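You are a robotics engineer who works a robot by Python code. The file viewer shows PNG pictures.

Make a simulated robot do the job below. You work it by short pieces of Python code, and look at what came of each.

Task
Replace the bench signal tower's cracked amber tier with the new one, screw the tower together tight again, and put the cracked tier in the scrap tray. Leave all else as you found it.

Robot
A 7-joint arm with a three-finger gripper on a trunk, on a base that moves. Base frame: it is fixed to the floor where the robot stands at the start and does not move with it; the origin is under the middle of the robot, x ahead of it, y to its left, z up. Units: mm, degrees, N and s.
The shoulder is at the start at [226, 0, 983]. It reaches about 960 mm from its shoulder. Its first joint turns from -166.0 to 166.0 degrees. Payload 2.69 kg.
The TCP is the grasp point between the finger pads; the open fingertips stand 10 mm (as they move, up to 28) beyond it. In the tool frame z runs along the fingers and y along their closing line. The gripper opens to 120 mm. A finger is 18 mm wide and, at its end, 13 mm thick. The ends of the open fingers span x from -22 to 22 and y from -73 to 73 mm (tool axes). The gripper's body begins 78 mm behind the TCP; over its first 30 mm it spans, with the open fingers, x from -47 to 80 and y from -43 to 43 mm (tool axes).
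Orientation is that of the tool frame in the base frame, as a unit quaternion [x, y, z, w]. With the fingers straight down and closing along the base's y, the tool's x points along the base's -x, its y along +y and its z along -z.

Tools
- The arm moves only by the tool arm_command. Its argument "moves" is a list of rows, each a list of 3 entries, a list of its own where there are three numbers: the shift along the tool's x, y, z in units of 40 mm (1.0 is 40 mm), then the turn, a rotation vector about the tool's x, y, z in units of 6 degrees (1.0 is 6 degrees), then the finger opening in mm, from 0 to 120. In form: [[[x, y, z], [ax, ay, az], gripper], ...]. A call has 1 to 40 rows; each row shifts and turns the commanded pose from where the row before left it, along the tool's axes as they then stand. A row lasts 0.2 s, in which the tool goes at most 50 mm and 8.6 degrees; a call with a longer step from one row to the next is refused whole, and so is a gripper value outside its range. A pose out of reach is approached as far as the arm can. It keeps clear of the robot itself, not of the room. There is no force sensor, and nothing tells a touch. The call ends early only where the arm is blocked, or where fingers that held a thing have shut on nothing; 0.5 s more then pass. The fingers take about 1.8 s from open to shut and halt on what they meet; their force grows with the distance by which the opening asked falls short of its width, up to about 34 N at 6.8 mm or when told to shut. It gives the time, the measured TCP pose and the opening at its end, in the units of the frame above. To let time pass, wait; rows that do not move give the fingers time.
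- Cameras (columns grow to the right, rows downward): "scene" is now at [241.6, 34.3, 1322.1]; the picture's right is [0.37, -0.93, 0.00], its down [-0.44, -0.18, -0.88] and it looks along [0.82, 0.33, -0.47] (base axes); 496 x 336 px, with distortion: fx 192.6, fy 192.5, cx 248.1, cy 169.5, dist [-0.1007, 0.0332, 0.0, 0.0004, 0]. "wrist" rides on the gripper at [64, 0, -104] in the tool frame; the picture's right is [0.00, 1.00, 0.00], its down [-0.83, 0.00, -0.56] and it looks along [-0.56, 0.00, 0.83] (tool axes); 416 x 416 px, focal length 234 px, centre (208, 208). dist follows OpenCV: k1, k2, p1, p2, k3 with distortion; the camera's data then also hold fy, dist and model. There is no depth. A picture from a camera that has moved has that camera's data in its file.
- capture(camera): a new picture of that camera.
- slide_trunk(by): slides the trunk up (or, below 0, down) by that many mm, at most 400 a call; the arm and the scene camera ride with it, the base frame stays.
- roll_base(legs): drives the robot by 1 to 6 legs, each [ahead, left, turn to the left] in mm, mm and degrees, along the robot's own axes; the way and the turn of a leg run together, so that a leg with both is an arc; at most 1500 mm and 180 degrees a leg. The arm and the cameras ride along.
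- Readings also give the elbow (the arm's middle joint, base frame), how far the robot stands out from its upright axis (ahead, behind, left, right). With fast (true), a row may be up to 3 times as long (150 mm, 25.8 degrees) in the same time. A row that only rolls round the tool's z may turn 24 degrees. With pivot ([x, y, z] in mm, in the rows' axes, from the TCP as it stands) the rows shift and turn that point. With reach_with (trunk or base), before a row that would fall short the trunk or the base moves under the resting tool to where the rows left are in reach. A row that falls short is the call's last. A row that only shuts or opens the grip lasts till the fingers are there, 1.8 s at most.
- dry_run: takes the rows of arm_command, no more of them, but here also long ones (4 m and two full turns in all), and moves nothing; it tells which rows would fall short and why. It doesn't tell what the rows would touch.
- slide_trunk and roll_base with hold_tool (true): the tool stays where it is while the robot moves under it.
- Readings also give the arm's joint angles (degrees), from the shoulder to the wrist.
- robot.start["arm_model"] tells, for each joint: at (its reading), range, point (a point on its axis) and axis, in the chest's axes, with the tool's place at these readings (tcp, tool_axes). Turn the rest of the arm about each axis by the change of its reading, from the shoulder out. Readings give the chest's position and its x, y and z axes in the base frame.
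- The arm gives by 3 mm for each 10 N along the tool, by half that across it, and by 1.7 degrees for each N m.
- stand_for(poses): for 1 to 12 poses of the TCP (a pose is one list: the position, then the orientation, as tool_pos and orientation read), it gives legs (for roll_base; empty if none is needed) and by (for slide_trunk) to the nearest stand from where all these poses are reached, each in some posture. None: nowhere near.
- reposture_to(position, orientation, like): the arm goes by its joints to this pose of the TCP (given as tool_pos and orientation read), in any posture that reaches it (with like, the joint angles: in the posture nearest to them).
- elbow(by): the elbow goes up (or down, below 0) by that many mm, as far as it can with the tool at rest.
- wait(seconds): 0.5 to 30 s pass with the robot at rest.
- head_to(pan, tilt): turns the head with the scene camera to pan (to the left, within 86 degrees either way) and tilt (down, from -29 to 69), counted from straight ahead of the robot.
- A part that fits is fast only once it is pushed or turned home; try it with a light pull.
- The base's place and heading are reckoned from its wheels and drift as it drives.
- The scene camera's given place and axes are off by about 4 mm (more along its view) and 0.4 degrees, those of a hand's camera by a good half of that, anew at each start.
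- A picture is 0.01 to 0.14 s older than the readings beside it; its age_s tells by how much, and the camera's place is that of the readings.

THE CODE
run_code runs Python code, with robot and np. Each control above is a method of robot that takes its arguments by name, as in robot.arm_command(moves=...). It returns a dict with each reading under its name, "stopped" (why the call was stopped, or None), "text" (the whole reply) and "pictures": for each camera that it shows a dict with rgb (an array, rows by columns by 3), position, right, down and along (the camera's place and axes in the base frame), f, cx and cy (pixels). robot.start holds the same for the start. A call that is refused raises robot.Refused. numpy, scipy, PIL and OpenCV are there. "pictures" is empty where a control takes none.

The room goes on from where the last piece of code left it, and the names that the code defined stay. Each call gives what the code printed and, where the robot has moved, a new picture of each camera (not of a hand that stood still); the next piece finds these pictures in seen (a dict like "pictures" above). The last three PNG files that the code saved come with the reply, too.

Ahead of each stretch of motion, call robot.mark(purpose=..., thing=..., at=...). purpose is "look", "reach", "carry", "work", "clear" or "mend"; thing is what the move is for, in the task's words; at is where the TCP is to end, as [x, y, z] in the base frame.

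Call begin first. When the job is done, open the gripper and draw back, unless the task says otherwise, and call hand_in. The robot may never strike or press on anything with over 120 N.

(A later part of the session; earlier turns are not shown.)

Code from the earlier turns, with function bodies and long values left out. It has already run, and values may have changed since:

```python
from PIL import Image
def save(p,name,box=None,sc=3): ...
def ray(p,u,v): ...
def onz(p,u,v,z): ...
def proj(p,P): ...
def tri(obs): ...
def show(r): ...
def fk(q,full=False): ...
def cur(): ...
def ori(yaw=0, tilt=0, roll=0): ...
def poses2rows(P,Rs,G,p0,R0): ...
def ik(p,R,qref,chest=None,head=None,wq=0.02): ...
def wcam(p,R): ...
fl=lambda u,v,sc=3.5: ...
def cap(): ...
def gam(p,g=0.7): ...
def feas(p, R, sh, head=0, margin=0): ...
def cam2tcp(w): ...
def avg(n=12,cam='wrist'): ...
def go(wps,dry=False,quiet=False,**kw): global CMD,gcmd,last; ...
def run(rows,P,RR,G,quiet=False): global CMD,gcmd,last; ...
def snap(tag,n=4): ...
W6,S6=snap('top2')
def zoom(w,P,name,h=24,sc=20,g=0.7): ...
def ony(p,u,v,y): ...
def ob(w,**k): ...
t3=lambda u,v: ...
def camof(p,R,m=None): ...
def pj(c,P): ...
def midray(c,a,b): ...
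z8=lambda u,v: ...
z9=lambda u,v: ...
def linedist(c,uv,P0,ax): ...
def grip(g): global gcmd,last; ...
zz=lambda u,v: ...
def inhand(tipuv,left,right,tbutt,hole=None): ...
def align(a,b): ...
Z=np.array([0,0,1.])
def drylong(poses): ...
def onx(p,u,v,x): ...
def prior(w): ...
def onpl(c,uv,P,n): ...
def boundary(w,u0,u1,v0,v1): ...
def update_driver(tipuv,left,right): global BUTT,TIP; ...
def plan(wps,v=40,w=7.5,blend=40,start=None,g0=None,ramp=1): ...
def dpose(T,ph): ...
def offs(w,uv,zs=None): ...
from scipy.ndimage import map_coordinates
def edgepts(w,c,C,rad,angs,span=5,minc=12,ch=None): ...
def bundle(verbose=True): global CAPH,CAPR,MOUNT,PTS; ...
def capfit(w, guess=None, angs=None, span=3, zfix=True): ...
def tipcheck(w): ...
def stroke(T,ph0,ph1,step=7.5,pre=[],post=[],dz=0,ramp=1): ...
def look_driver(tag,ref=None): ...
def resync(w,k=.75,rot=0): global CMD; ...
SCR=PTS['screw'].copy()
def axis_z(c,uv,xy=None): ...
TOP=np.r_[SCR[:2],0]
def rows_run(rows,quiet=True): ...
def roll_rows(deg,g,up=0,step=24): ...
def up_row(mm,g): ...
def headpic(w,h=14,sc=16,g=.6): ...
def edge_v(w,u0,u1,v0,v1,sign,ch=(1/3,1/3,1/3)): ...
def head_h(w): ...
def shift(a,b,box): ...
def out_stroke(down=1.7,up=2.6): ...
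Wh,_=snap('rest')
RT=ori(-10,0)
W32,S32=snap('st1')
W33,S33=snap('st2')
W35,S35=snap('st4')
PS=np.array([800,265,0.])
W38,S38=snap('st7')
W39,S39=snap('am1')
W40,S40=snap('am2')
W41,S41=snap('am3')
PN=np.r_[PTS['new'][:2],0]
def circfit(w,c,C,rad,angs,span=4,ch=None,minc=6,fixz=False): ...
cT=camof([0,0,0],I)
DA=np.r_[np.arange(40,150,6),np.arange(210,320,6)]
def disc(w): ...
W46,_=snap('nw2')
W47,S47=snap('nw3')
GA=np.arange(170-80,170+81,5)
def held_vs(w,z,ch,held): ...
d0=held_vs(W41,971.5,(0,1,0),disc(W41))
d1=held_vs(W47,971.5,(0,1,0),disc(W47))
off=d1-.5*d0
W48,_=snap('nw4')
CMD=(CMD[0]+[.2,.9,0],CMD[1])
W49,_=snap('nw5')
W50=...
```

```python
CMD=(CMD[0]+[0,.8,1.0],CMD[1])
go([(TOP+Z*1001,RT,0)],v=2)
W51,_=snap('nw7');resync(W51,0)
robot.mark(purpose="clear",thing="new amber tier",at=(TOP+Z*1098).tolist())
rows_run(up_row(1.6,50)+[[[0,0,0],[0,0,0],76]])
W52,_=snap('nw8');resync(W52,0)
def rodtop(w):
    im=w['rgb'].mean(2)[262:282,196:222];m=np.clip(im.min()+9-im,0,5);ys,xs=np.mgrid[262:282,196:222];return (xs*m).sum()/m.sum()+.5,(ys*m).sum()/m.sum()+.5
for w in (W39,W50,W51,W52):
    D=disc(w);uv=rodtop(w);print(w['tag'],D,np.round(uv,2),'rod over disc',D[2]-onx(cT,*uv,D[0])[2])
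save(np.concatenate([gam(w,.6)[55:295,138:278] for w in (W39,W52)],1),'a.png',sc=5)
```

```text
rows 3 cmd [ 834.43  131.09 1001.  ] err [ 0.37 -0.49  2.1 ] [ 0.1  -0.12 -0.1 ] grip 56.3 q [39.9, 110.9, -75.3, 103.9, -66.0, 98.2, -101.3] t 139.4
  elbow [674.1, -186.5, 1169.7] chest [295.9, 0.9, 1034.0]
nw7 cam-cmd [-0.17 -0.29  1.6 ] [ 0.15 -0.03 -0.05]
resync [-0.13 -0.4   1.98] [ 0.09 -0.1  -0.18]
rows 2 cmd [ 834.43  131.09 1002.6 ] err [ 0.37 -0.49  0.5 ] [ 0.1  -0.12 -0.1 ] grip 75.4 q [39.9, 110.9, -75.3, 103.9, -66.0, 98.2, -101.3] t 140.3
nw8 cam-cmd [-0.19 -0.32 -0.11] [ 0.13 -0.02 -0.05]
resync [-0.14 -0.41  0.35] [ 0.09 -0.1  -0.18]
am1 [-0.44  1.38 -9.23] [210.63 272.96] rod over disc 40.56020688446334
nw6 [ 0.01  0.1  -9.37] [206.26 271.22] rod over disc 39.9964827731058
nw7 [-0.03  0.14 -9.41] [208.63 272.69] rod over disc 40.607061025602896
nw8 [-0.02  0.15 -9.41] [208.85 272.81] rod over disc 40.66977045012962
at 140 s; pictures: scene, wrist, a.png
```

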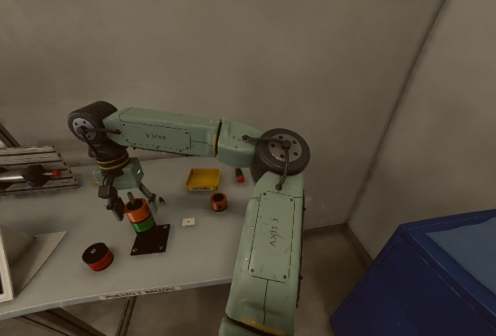

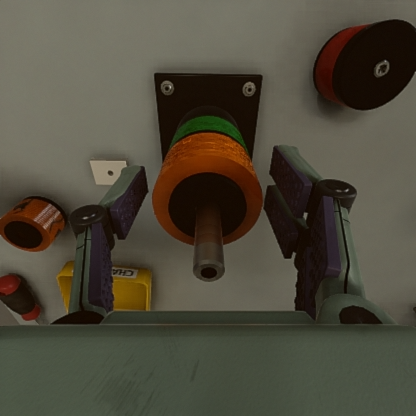

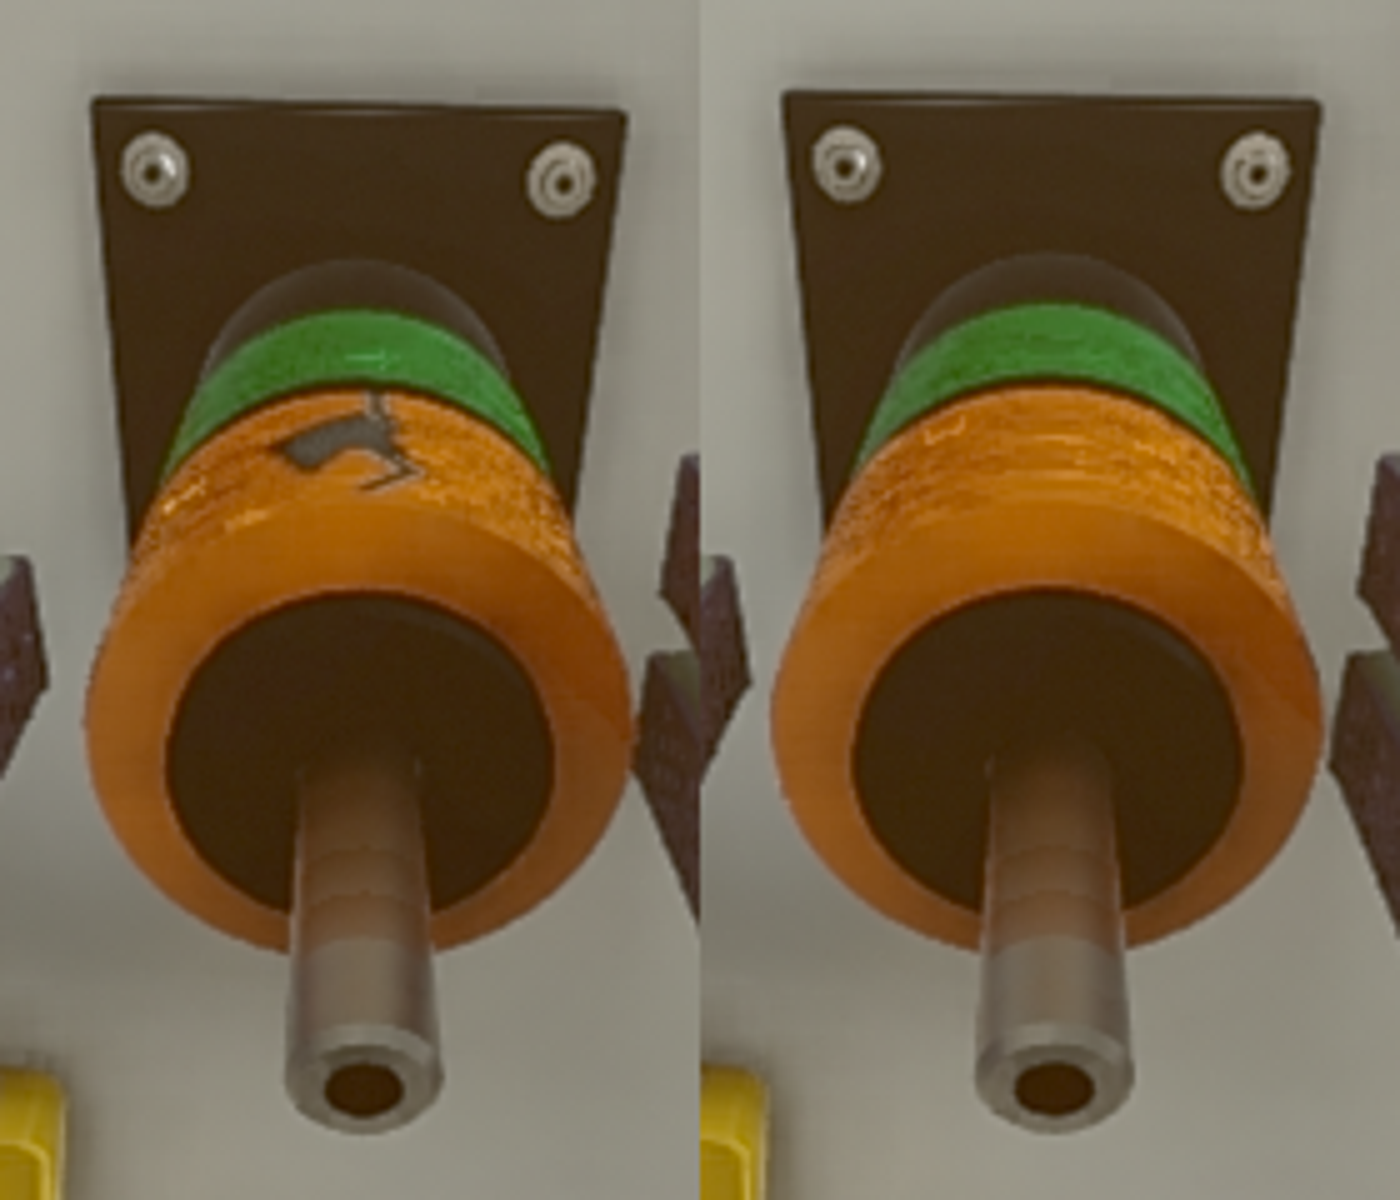

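```python
robot.mark(purpose="reach",thing="red tier with the cap",at=(PS+Z*897).tolist())
go([(TOP+Z*1100,RT,76,32),(PS+Z*1098,RT,76),(PS+Z*930,RT,76),(PS+Z*896,RT,76,20)],v=42,blend=25)
W53,_=snap('rs1');resync(W53,0)
CA=np.r_[np.arange(110,251,5)]
def capT(w): return circfit(w,cT,[0,0,-13],28.6,CA,span=5,minc=4)[0]
for w in (W32,W38,W53): print(w['tag'],circfit(w,cT,[0,0,-13],28.6,np.arange(115,290,5),span=5,minc=4))
print(shift(W38,W53,(195,205,222,232)),shift(W38,W53,(185,125,230,165)))
save(np.concatenate([gam(w,.6)[105:275,128:288] for w in (W38,W53)],1),'a.png',sc=4.5)
```

```text
rows 14 cmd [800. 265. 896.] err [ 0.3 -0.5  0.3] [-0.01 -0.11 -0.1 ] grip 75.4 q [20.9, 104.9, -87.0, 105.6, -75.0, 88.8, -85.0] t 143.5
  elbow [733.9, -90.1, 1127.6] chest [295.5, 0.8, 1035.9]
rs1 cam-cmd [1.31 0.02 0.49] [-0.    0.01  0.03]
resync [ 0.48 -0.19  0.41] [ 0.   -0.13 -0.1 ]
st1 (array([ -0.6 ,   0.62, -12.82]), 35, np.float64(0.05068580942078782))
st7 (array([ -0.35,   0.55, -13.47]), 35, np.float64(0.06275034892505715))
rs1 (array([ -0.55,   0.84, -13.04]), 35, np.float64(0.05924390525943046))
[ 0.58 -0.14] [ 0.47 -0.32]
at 144 s; pictures: scene, wrist, a.png
```

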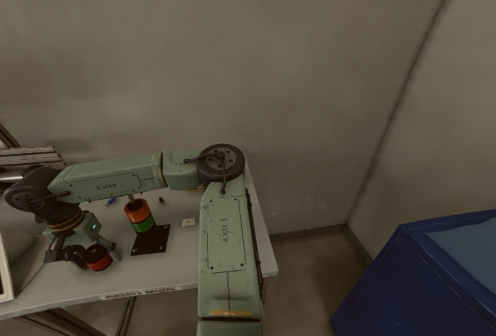

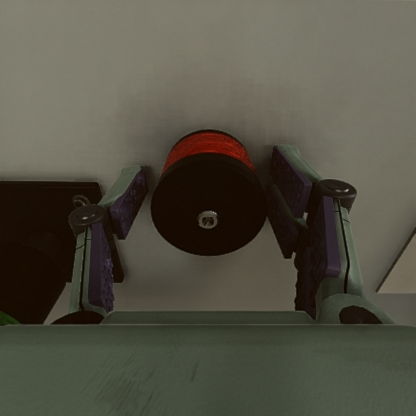

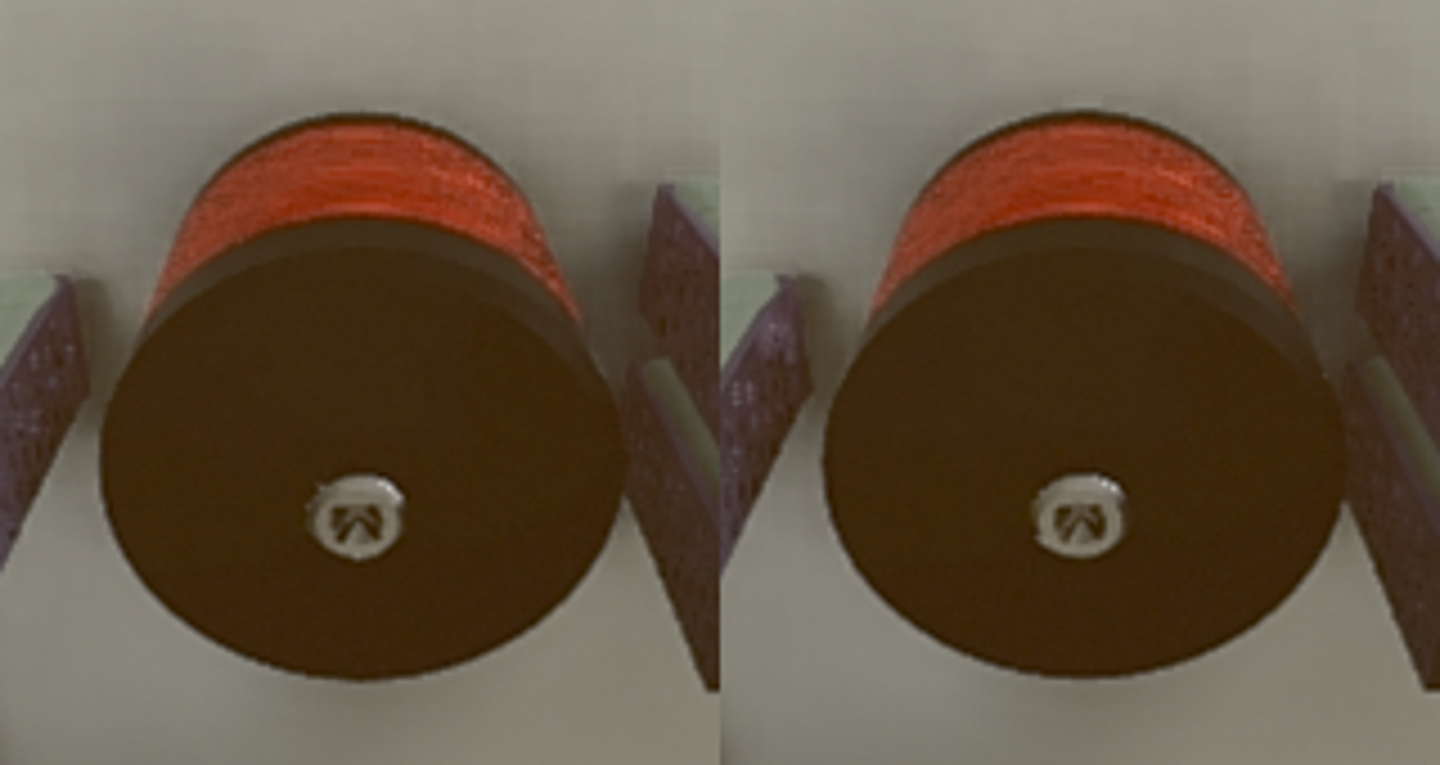

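```python
grip(0);W54,_=snap('rs2')
robot.mark(purpose="carry",thing="red tier with the cap",at=(TOP+Z*1047).tolist())
go([(PS+Z*908,RT,0)],v=6);W55,_=snap('rs3');sh=shift(W54,W55,(185,133,230,165));print('shift',sh)
if np.abs(sh).max()<.5:
    go([(PS+Z*1112,RT,0),(TOP+[-4,16,1116],RT,0),(TOP+Z*1107,RT,0,18),(TOP+Z*1094,RT,0,9)],v=38,blend=45,ramp=1)
    W56,_=snap('rs4');resync(W56,0);print(shift(W54,W56,(185,138,230,165)))
    HT=circfit(W56,cT,[0,0,-13],28.6,np.arange(130,235,5),span=4,minc=4,fixz=True)[0];print(HT)
    d1=held_vs(W56,1011.5,(1,0,0),HT)
    save(np.concatenate([gam(w,.6)[55:265,138:278] for w in (W35,W56)],1),'a.png',sc=5)
```

```text
grip 57.3 None err [ 0.2 -0.5  0.5] [ 0.1  -0.12 -0.1 ] 144.8
rs2 cam-cmd [ 1.35 -0.01  0.8 ] [ 0.03 -0.01  0.05]
rows 3 cmd [800. 265. 908.] err [ 0.1 -0.1  0.4] [ 0.1  -0.12 -0.1 ] grip 57.3 q [21.0, 105.7, -85.9, 105.1, -73.9, 89.7, -85.2] t 145.7
  elbow [732.0, -90.9, 1139.5] chest [295.5, 0.9, 1035.9]
rs3 cam-cmd [ 0.53 -0.43  1.15] [ 0.1  -0.07 -0.08]
shift [ 0.04 -0.06]
rows 13 cmd [ 834.43  131.09 1094.  ] err [-1.23 -1.99 -1.1 ] [ 0.1  -0.12 -0.1 ] grip 57.3 q [36.7, 114.1, -66.8, 94.1, -62.7, 109.2, -102.7] t 148.6
  elbow [674.7, -167.8, 1194.0] chest [296.6, 0.9, 1036.4]
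rs4 cam-cmd [-1.31 -0.34 -0.26] [ 0.03 -0.04  0.09]
resync [-1.15 -1.34 -0.51] [ 0.07 -0.07 -0.16]
[-0.22  0.14]
[ -0.26   0.14 -13.  ]
rs4 below [ 833.57  130.58 1011.5 ] 32 0.14 held [ 833.6   129.88 1059.49] diff [ 0.03 -0.7 ]
at 149 s; pictures: scene, wrist, a.png
```

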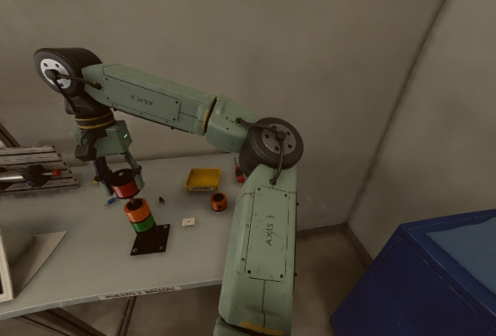

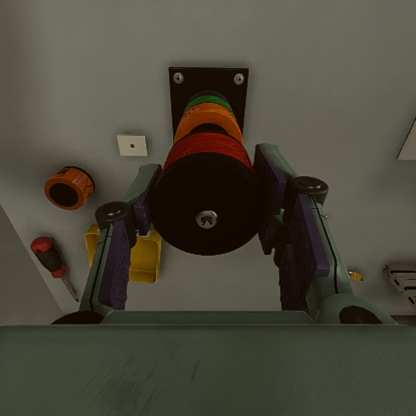

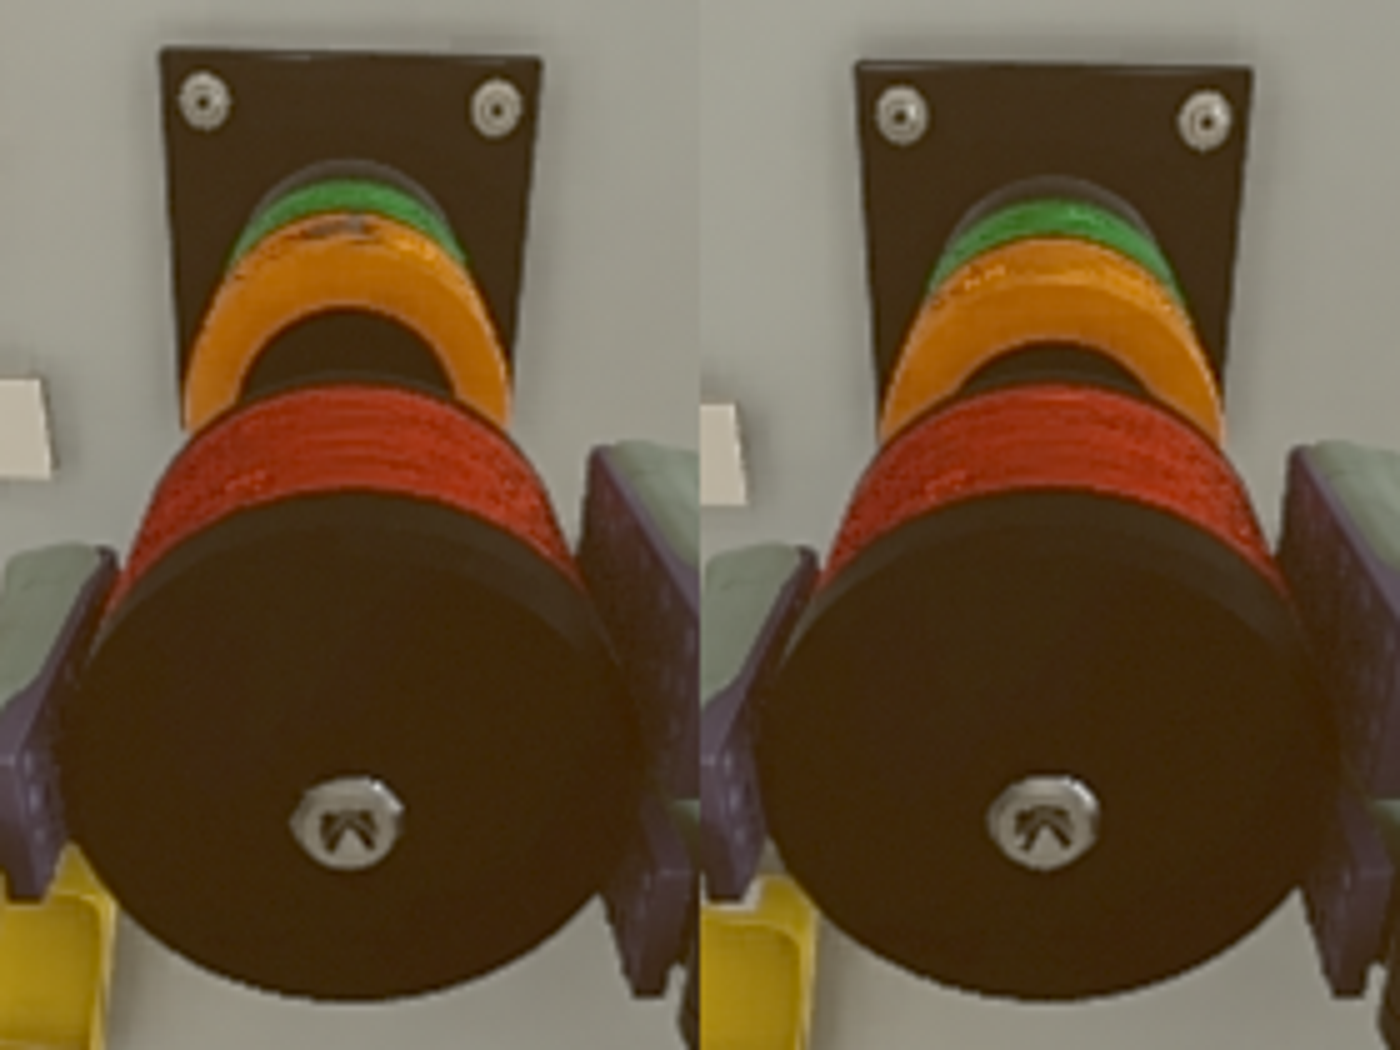

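```python
CMD=(CMD[0]+[-.2,-.6,0],CMD[1])
robot.mark(purpose="work",thing="red tier with the cap",at=(TOP+Z*1046).tolist())
go([(TOP+Z*1091,RT,0,3),(TOP+Z*1080,RT,0,4)],blend=.5)
W57,_=snap('rs5');resync(W57,0);sh=shift(W56,W57,(185,138,230,165));print(sh)
if (prior(W57)[0]-CMD[0])[2]<2.5 and np.abs(sh).max()<.6:
    go([(TOP+Z*1056,RT,0,10),(TOP+Z*1044.5,RT,0,3.5)])
    W58,_=snap('rs6');resync(W58,0);print(shift(W56,W58,(185,138,230,165)),prior(W58)[0],prior(W33)[0])
    save(np.concatenate([gam(w,.6)[55:265,138:278] for w in (W33,W58)],1),'a.png',sc=5)
```

```text
rows 5 cmd [ 834.43  131.09 1080.  ] err [-0.43 -0.19 -0.5 ] [ 0.1  -0.12 -0.1 ] grip 57.3 q [36.9, 113.1, -67.6, 95.8, -63.5, 108.0, -102.1] t 149.8
  elbow [674.2, -171.9, 1186.9] chest [296.6, 0.9, 1036.4]
rs5 cam-cmd [-0.39 -0.14 -0.48] [ 0.16  0.05 -0.03]
resync [-0.62 -0.11 -0.28] [ 0.04 -0.1  -0.13]
[-0.02 -0.  ]
rows 7 cmd [ 834.43  131.09 1044.5 ] err [-0.93 -0.39  2.7 ] [ 0.11 -0.01 -0.1 ] grip 57.3 q [38.1, 111.0, -70.0, 99.6, -65.2, 104.7, -101.4] t 151.5
  elbow [676.3, -179.1, 1176.7] chest [295.4, 0.6, 1036.2]
rs6 cam-cmd [-0.26 -0.12  1.35] [ 0.17 -0.07  0.07]
resync [-0.53 -0.39  2.08] [ 0.08 -0.05 -0.12]
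[0.3  0.16] [ 833.9   130.69 1046.58] [ 832.89  131.46 1047.05]
at 152 s; pictures: scene, wrist, a.png
```

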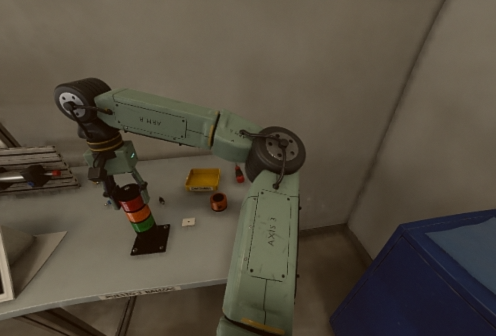

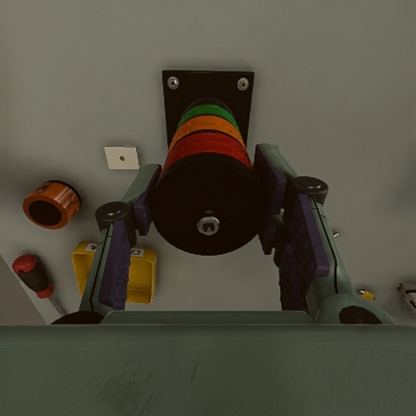

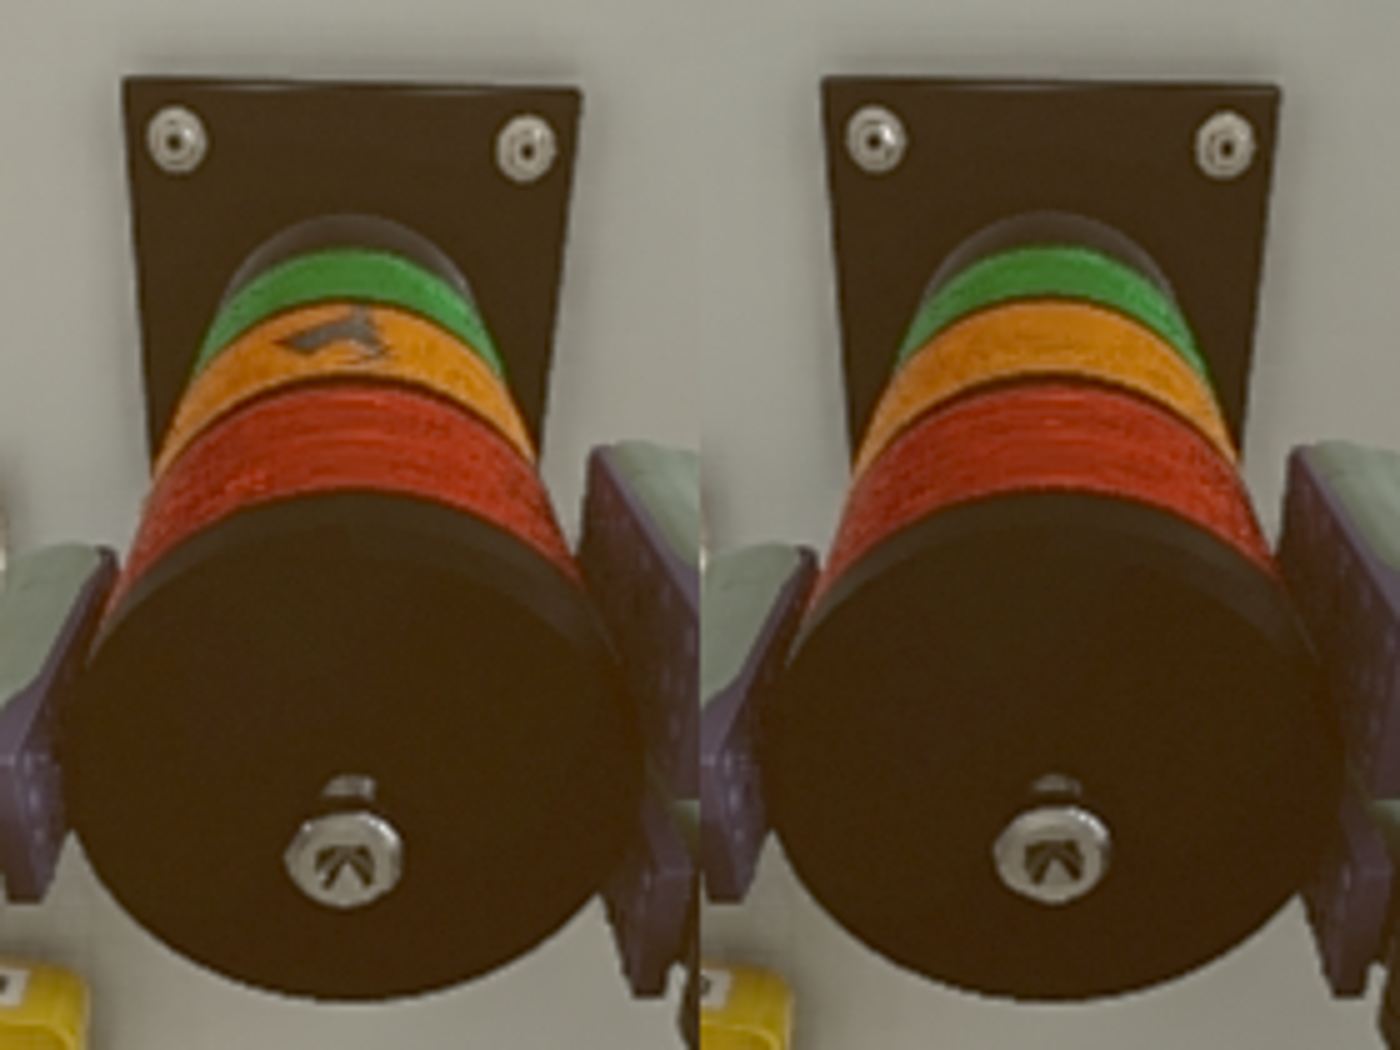

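```python
robot.mark(purpose="reach",thing="screw of the signal tower",at=(TOP+Z*1093).tolist())
rows_run(up_row(2,50)+[[[0,0,0],[0,0,0],70]])
go([(TOP+Z*1094,ori(15,0),70,18),(TOP+Z*1093,ori(45,0),30)],w=8,blend=.3)
rows_run([[[0,0,0],[0,0,0],17]])
Wi,_=snap('i0');resync(Wi,0);head_h(Wi)
Image.fromarray(np.concatenate([headpic(w,h=20,g=.5) for w in (Wh,Wi)],1)).save('a.png')
```

```text
rows 2 cmd [ 834.43  131.09 1046.5 ] err [-0.63 -1.09 -1.6 ] [ 0.11 -0.01 -0.1 ] grip 70.0 q [38.1, 110.9, -70.0, 99.6, -65.2, 104.6, -101.4] t 152.4
rows 8 cmd [ 834.43  131.09 1093.  ] err [ 0.17 -0.29  0.3 ] [-0.04  0.11 -0.08] grip 29.8 q [33.8, 108.7, -62.5, 94.1, -67.3, 114.4, -155.0] t 154.5
  elbow [690.8, -160.1, 1165.9] chest [295.9, 0.5, 1036.6]
rows 1 cmd [ 834.43  131.09 1093.  ] err [ 0.17 -0.39  0.2 ] [-0.04  0.11 -0.08] grip 16.3 q [33.8, 108.7, -62.5, 94.1, -67.3, 114.4, -155.0] t 155.0
i0 cam-cmd [ 0.1  -0.66 -1.55] [-0.07  0.12  0.12]
resync [-0.04 -0.46 -0.69] [-0.01  0.06 -0.12]
i0 far 209.95 near 125.90 head 188.05 | axis x -0.51  head over rim 10.29  cap thick 9.54
at 155 s; pictures: scene, wrist, a.png
```

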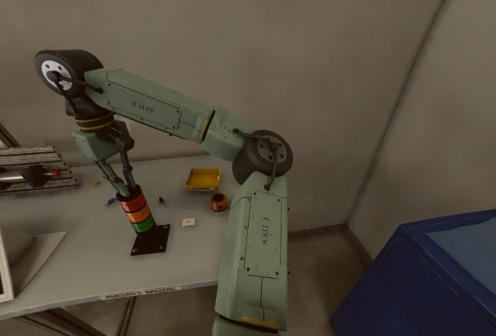

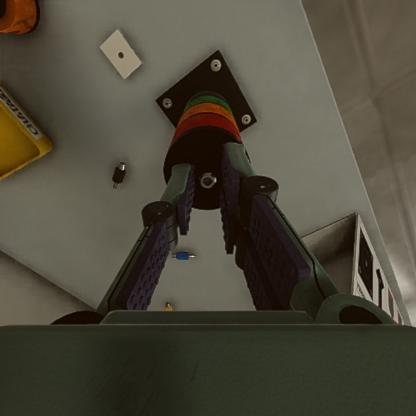

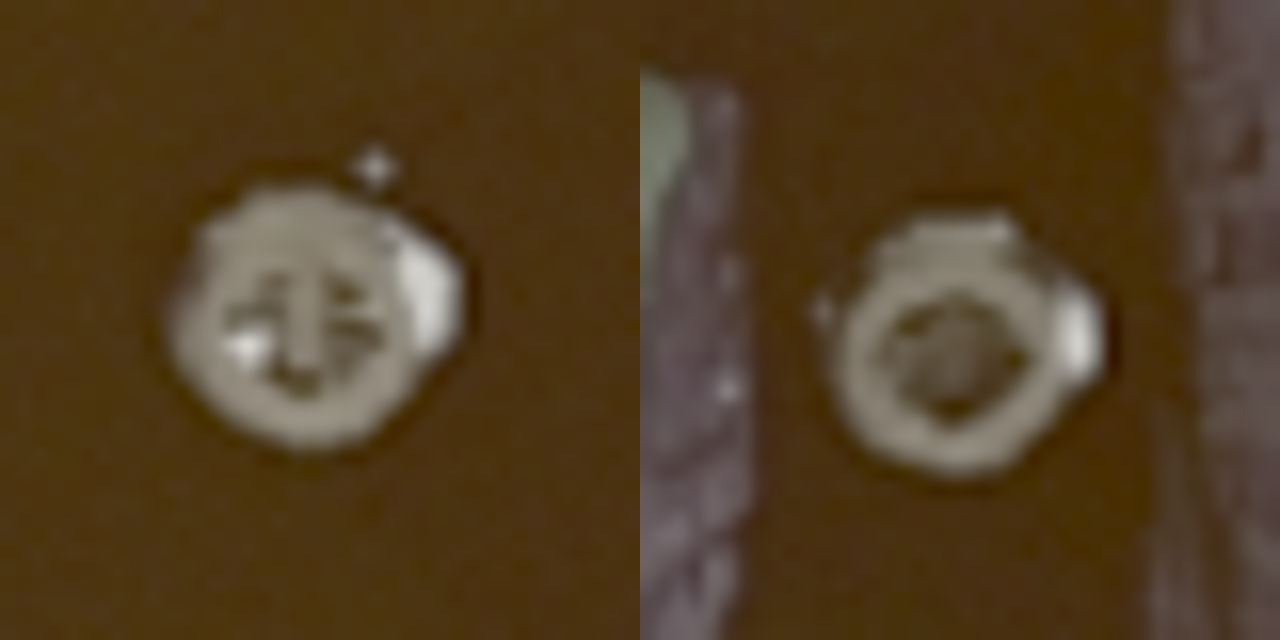

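```python
robot.mark(purpose="work",thing="screw of the signal tower",at=(TOP+Z*1090).tolist())
rows_run([[[0,0,0],[0,0,0],0]]+roll_rows(45,0,up=-1.5)+roll_rows(270,0,up=-.8))
Wj,_=snap('i1');resync(Wj,0);head_h(Wj)
rows_run(up_row(3.6,0))
Wk,_=snap('i1p');resync(Wk,0);head_h(Wk)
Image.fromarray(np.concatenate([headpic(w,g=.5) for w in (Wi,Wj,Wk)],1)).save('a.png')
```

```text
rows 15 cmd [ 834.43  131.09 1090.7 ] err [ 1.77 -0.39  0.7 ] [ 0.24 -0.41 -0.32] grip 8.2 q [39.2, 119.8, -71.8, 94.5, -58.2, 103.1, 154.4] t 158.9
i1 cam-cmd [ 0.42 -1.15  0.29] [ 0.08 -0.45 -0.22]
resync [ 0.97 -0.7   0.16] [ 0.18 -0.38 -0.4 ]
i1 far 209.90 near 125.20 head 188.05 | axis x 0.53  head over rim 10.71  cap thick 8.61
rows 1 cmd [ 834.43  131.09 1094.3 ] err [ 1.77 -0.39 -2.8 ] [ 0.08 -0.41 -0.49] grip 8.2 q [39.2, 119.9, -71.8, 94.5, -58.1, 103.1, 154.4] t 159.2
i1p cam-cmd [ 0.39 -1.13 -3.36] [ 0.03 -0.41 -0.24]
resync [ 0.81 -0.61 -3.28] [ 0.09 -0.38 -0.47]
i1p far 209.95 near 125.20 head 187.95 | axis x 0.37  head over rim 10.46  cap thick 9.06
at 159 s; pictures: scene, wrist, a.png
```

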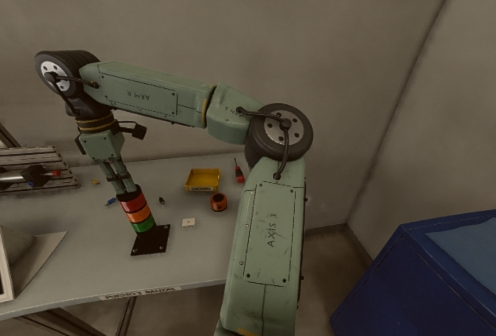

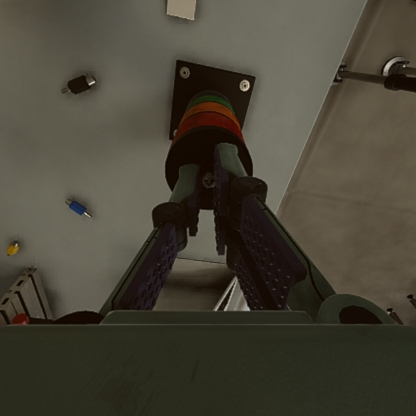

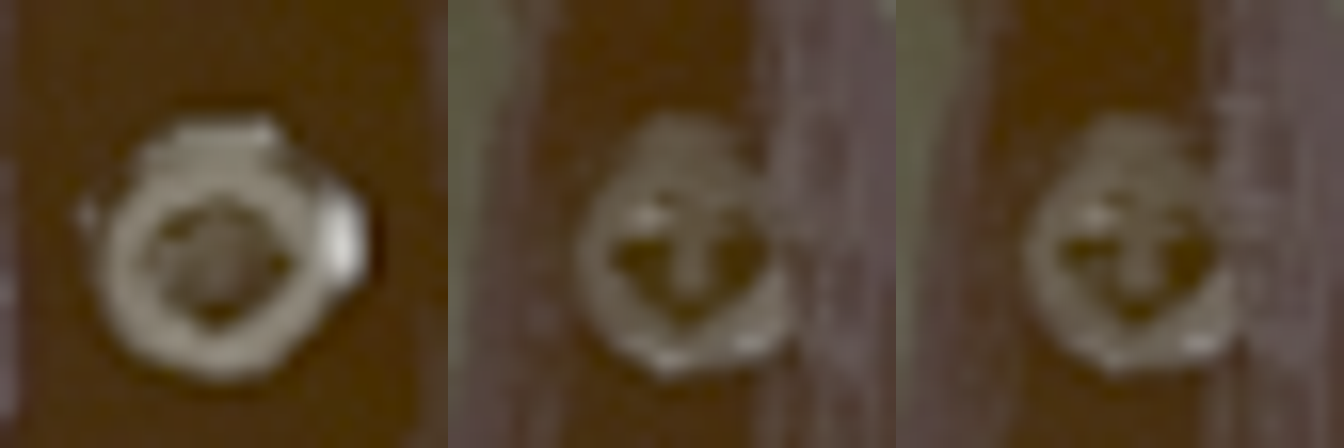

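```python
NI=[1]
def in_stroke(z0=1091.6,dn=1.0,deg=315):
    NI[0]+=1;k=NI[0];dz=z0-CMD[0][2]
    rows_run((up_row(dz,0) if abs(dz)>1.5 else [])+[[[0,0,0],[0,0,0],16]]+roll_rows(-315,16,up=0 if abs(dz)>1.5 else dz));a,_=snap('i%da'%k);h=head_h(a)
    rows_run([[[0,0,0],[0,0,0],0]]+roll_rows(deg,0,up=-dn));b,_=snap('i%db'%k);resync(a,0);resync(b,0);head_h(b)
    return a,b
A1=in_stroke();A2=in_stroke()
Image.fromarray(np.concatenate([headpic(w,g=.5,sc=13) for w in A1+A2],1)).save('a.png')
```

```text
rows 16 cmd [ 834.43  131.09 1091.6 ] err [-0.03 -0.29  0.4 ] [0.32 0.13 0.18] grip 16.4 q [34.4, 109.5, -63.4, 94.3, -66.6, 113.1, -155.7] t 163.3
i2a cam-cmd [-0.52  0.58 -1.08] [0.17 0.02 0.39]
i2a far 211.15 near 126.35 head 187.65 | axis x -0.71  head over rim 8.16  cap thick 10.50
rows 15 cmd [ 834.43  131.09 1090.6 ] err [ 1.07 -0.19 -2.3 ] [-0.08 -0.24 -0.24] grip 8.6 q [39.4, 120.9, -72.8, 94.5, -57.3, 102.2, 153.7] t 167.5
i2b cam-cmd [ 0.78  1.14 -1.81] [-0.1  -0.17 -0.09]
resync [-0.16  0.16  0.47] [  0.24   0.14 -44.86]
resync [ 0.76  0.4  -1.77] [-0.06 -0.26 -0.26]
i2b far 211.80 near 126.00 head 188.85 | axis x 0.28  head over rim 9.25  cap thick 9.78
rows 15 cmd [ 834.43  131.09 1091.6 ] err [ 0.67 -0.69 -1.2 ] [0.06 0.15 0.18] grip 16.4 q [34.8, 110.2, -64.2, 94.3, -65.8, 112.4, -156.2] t 171.2
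i3a cam-cmd [ 0.24 -0.32 -2.4 ] [0.07 0.33 0.36]
i3a far 212.35 near 127.45 head 188.05 | axis x -0.81  head over rim 7.13  cap thick 9.73
rows 15 cmd [ 834.43  131.09 1090.6 ] err [ 1.07 -0.29 -2.3 ] [ 0.08 -0.41 -0.32] grip 8.8 q [39.0, 119.0, -71.2, 94.7, -58.8, 103.6, 154.7] t 175.3
i3b cam-cmd [ 2.14  1.38 -2.5 ] [ 0.09 -0.42  0.08]
resync [ 0.18 -0.41 -0.9 ] [  0.01   0.21 -44.79]
resync [ 1.15  0.28 -1.99] [ 0.15 -0.39 -0.29]
i3b far 212.10 near 126.40 head 188.25 | axis x 0.17  head over rim 8.07  cap thick 9.49
at 175 s; pictures: scene, wrist, a.png
```

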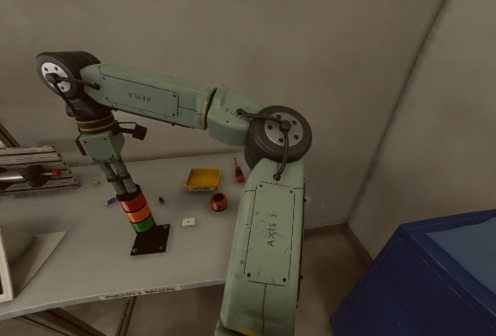

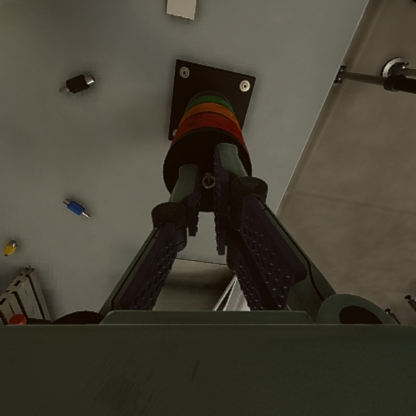

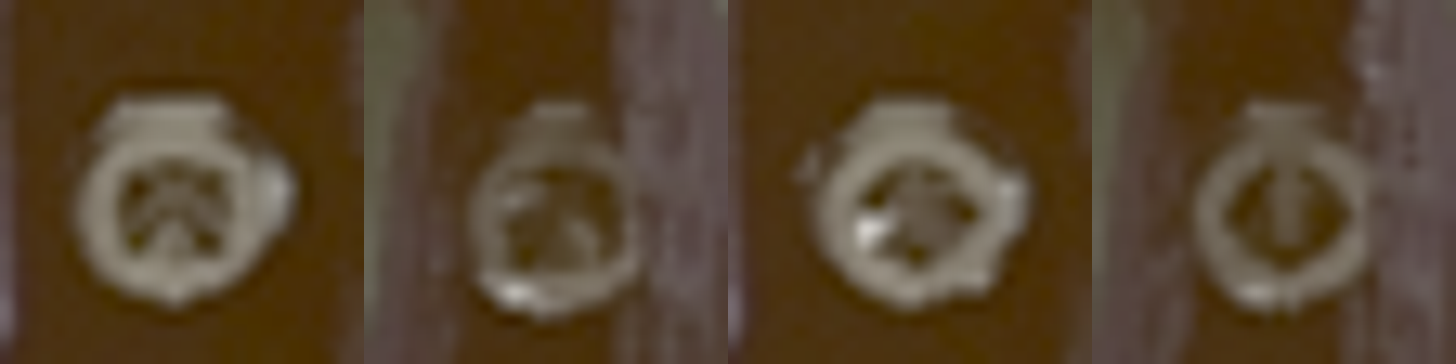

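```python
A3=in_stroke(z0=1092,dn=1.4)
Image.fromarray(np.concatenate([headpic(w,g=.5,sc=13) for w in A2+A3],1)).save('a.png')
```

```text
rows 15 cmd [ 834.43  131.09 1092.  ] err [-0.33 -0.09 -1.9 ] [ 0.04 -0.11  0.28] grip 15.5 q [33.9, 108.7, -62.7, 94.5, -67.5, 114.1, -155.4] t 179.1
i4a cam-cmd [-0.87  0.01 -2.18] [-0.17 -0.2   0.58]
i4a far 211.55 near 126.45 head 186.95 | axis x -0.38  head over rim 6.86  cap thick 10.00
rows 15 cmd [ 834.43  131.09 1090.6 ] err [ 1.57 -1.19 -0.3 ] [ 0.16 -0.49 -0.16] grip 7.5 q [39.4, 120.4, -72.2, 94.6, -57.8, 102.4, 153.8] t 183.0
i4b cam-cmd [2.07 0.2  0.12] [ 0.1  -0.43  0.07]
resync [-0.53 -0.01 -0.51] [  0.04  -0.18 -44.69]
resync [ 1.47 -0.19 -0.17] [ 0.19 -0.52 -0.13]
i4b far 210.85 near 125.40 head 187.10 | axis x -0.00  head over rim 8.08  cap thick 10.65
at 183 s; pictures: scene, wrist, a.png
```

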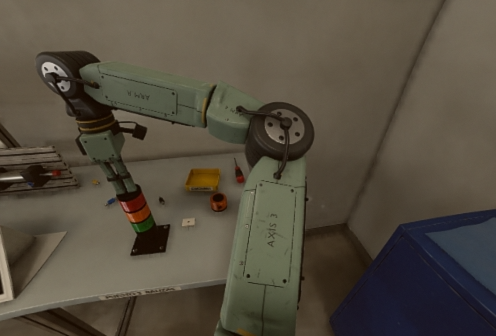

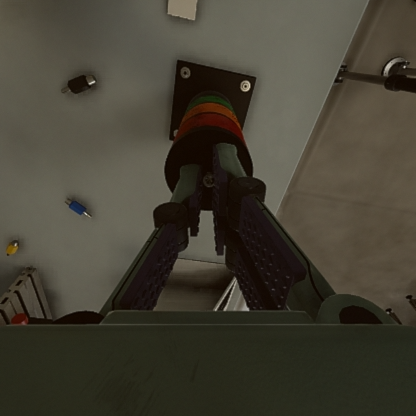

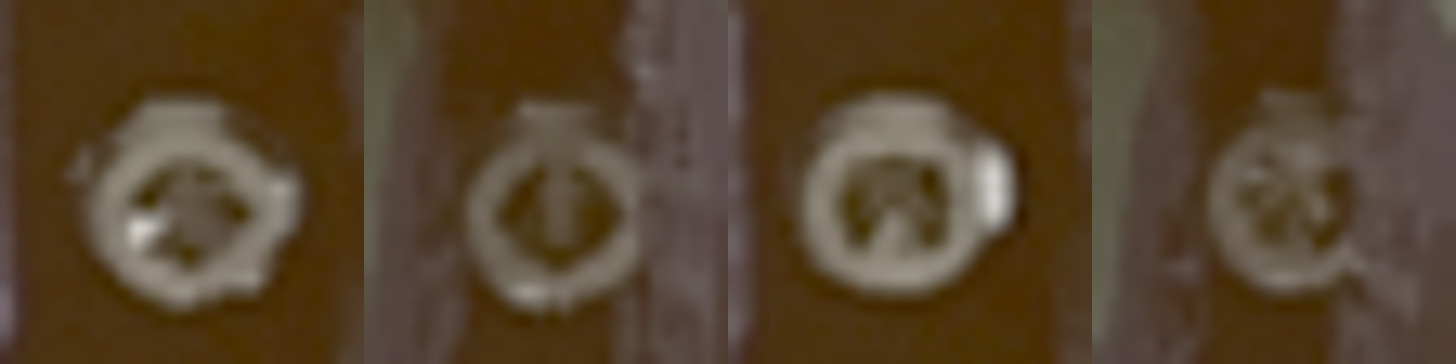

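```python
A4=in_stroke(z0=1091.2,dn=.7,deg=168)
yaw=np.degrees((prior(A4[1])[1]*CMD[1].inv()).as_rotvec())[2];ims=list(A4)
if yaw<0.1:
    rows_run(roll_rows(147,0,up=-.5));b,_=snap('i5c');resync(b,0);head_h(b);ims.append(b)
Image.fromarray(np.concatenate([headpic(w,g=.5) for w in ims],1)).save('a.png')
```

```text
rows 15 cmd [ 834.43  131.09 1091.2 ] err [ 1.27 -0.29 -1.3 ] [0.06 0.15 0.03] grip 16.0 q [34.4, 109.5, -63.8, 94.2, -66.5, 113.0, -155.9] t 186.7
i5a cam-cmd [ 0.27 -0.29 -2.38] [0.01 0.24 0.41]
i5a far 211.90 near 126.65 head 186.15 | axis x 0.01  head over rim 5.51  cap thick 9.06
rows 8 cmd [ 834.43  131.09 1090.5 ] err [-0.83 -0.19 -1.8 ] [ 0.1   0.05 -0.03] grip 8.6 q [38.5, 118.4, -70.9, 94.6, -59.1, 104.3, 7.9] t 189.4
i5b cam-cmd [-0.6   0.32 -3.03] [ 0.02 -0.03  0.26]
resync [ 0.77 -0.25 -1.41] [  0.28  -0.07 168.07]
resync [-0.69  0.37 -2.2 ] [0.1  0.01 0.  ]
i5b far 211.70 near 125.50 head 186.65 | axis x 0.74  head over rim 6.70  cap thick 9.69
rows 7 cmd [ 834.43  131.09 1090.  ] err [ 0.17 -0.39 -1.  ] [ 0.08 -0.08 -0.32] grip 8.1 q [38.9, 119.4, -71.8, 94.4, -58.4, 103.4, 154.5] t 191.5
i5c cam-cmd [ 0.35  0.27 -2.53] [-0.03 -0.06 -0.06]
resync [ 0.49 -0.07 -1.61] [ 0.08 -0.09 -0.36]
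i5c far 212.65 near 127.10 head 187.05 | axis x -0.15  head over rim 5.70  cap thick 9.36
at 191 s; pictures: scene, wrist, a.png
```

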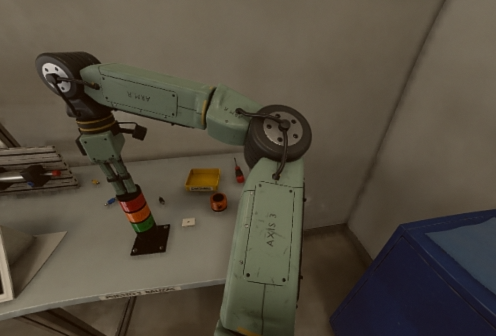

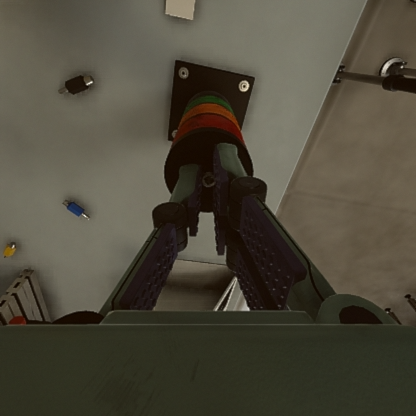

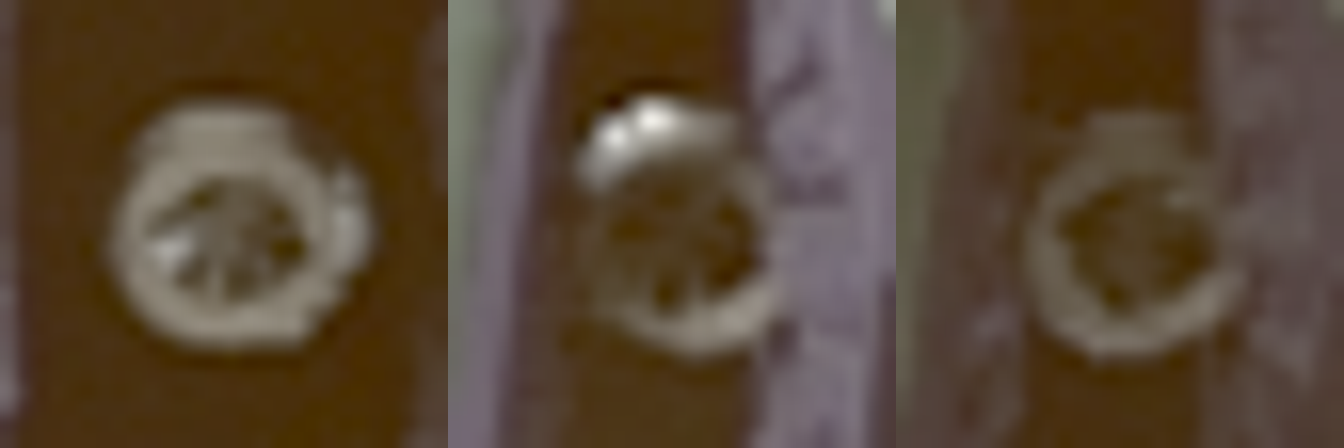

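```python
A5=in_stroke(z0=1091.0,dn=.2,deg=70);ims=list(A5)
rows_run(roll_rows(70,0,up=-.2));b,_=snap('i6c');resync(b,0);head_h(b);ims.append(b)
Image.fromarray(np.concatenate([headpic(w,g=.5) for w in ims],1)).save('a.png')
```

```text
rows 15 cmd [ 834.43  131.09 1091.  ] err [ 0.07 -0.39 -0.9 ] [-0.06 -0.15  0.28] grip 15.8 q [34.4, 109.5, -63.4, 94.5, -66.8, 113.2, -155.8] t 195.2
i6a cam-cmd [-1.01  1.25 -1.12] [-0.14 -0.11  0.67]
i6a far 211.85 near 126.40 head 185.45 | axis x -0.64  head over rim 4.37  cap thick 11.11
rows 4 cmd [ 834.43  131.09 1090.8 ] err [-0.53 -1.39 -1.7 ] [-0.11  0.02 -0.07] grip 7.2 q [38.9, 119.1, -71.3, 94.7, -58.6, 104.0, -90.4] t 197.1
i6b cam-cmd [-1.58 -0.69 -1.06] [-0.17  0.04  0.26]
resync [-0.38  0.22 -0.72] [-0.17 -0.14 70.29]
resync [-1.17 -0.97 -1.42] [-0.15 -0.01 -0.06]
i6b far 212.85 near 127.85 head 186.20 | axis x -1.02  head over rim 3.97  cap thick 9.94
rows 3 cmd [ 834.43  131.09 1090.6 ] err [-0.73  0.31 -1.5 ] [-0.16  0.01  0.06] grip 7.2 q [38.4, 118.1, -70.6, 94.7, -59.3, 104.7, -20.0] t 198.0
i6c cam-cmd [-2.15  1.16 -1.26] [-0.03  0.04  0.38]
resync [-1.49  0.75 -1.52] [-0.08  0.02  0.13]
i6c far 211.95 near 126.90 head 186.05 | axis x -0.02  head over rim 5.30  cap thick 8.64
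at 198 s; pictures: scene, wrist, a.png
```

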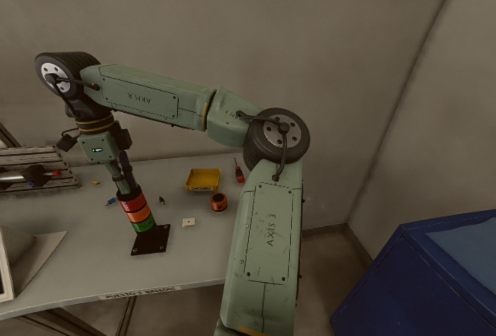

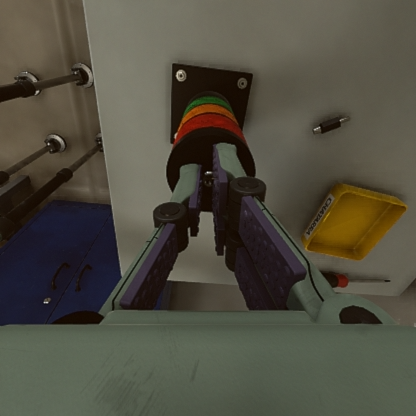

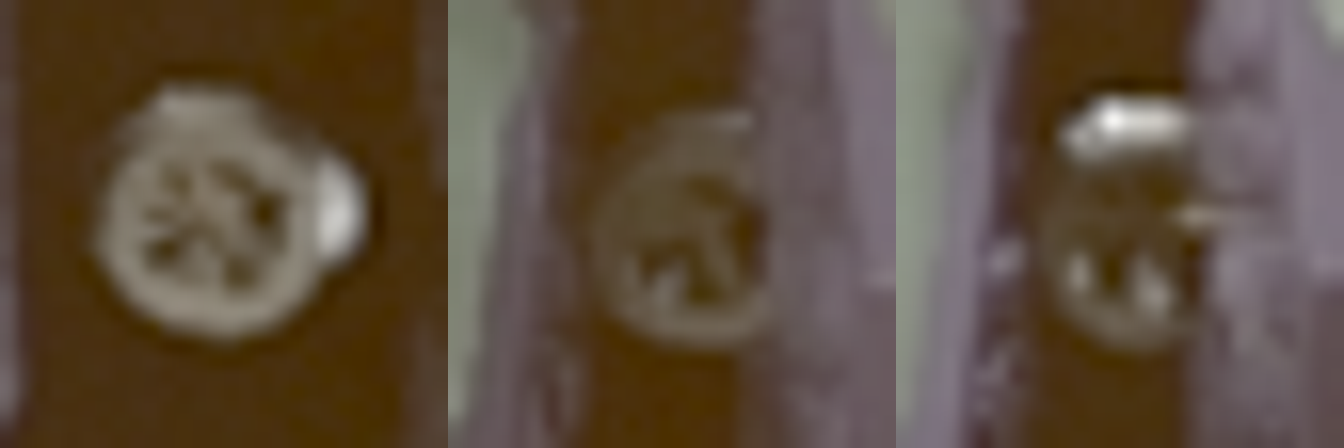

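```python
rows_run(roll_rows(24,0));b,_=snap('i6d');resync(b,0)
rows_run([[[0,0,0],[0,0,0],24]]);c_,_=snap('i6e');resync(c_,0);head_h(c_)
print('release turn px',shift(b,c_,(330,180,410,260)),shift(b,c_,(0,50,100,160)),shift(b,c_,(170,60,255,100)))
def rect_head(w,z,half=8,sc=30,g=.6,C=None):
    c=camof(*prior(w));C=SCR if C is None else C;xs=np.arange(-half,half,1/sc);X,Y=np.meshgrid(xs,-xs)
    uv=pj(c,np.c_[X.ravel()+C[0],Y.ravel()+C[1],np.full(X.size,z)]);im=gam(w,g)
    return np.stack([map_coordinates(im[...,k],[uv[:,1]-.5,uv[:,0]-.5],order=3) for k in range(3)],1).reshape(X.shape+(3,)).clip(0,255).astype(np.uint8)
Image.fromarray(np.concatenate([headpic(w,g=.5) for w in (A5[0],b,c_)],1)).save('a.png')
Image.fromarray(np.concatenate([rect_head(w,1064) for w in (W6,A5[0],c_)],1)).save('b.png');Wft=c_
```

```text
rows 1 cmd [ 834.43  131.09 1090.6 ] err [-0.33  0.81 -1.5 ] [-0.06  0.1  -0.17] grip 7.2 q [38.4, 118.6, -71.2, 94.5, -58.8, 104.3, 3.9] t 198.7
i6d cam-cmd [-1.14  1.92 -2.18] [0.1  0.04 0.19]
resync [-0.89  1.35 -2.02] [-0.05  0.17 -0.1 ]
rows 1 cmd [ 834.43  131.09 1090.6 ] err [-1.43 -0.09 -1.4 ] [ 0.04  0.16 -0.33] grip 23.9 q [38.5, 118.6, -71.1, 94.3, -58.8, 104.4, 3.9] t 199.4
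i6e cam-cmd [-0.92  1.44 -0.79] [0.14 0.08 0.09]
resync [-0.92  0.53 -1.14] [ 0.04  0.19 -0.29]
i6e far 210.70 near 124.70 head 184.95 | axis x 0.79  head over rim 5.73  cap thick 10.15
release turn px [ 0.1  -0.81] [0.3  0.56] [-0.55 -0.4 ]
at 199 s; pictures: scene, wrist, a.png, b.png
```

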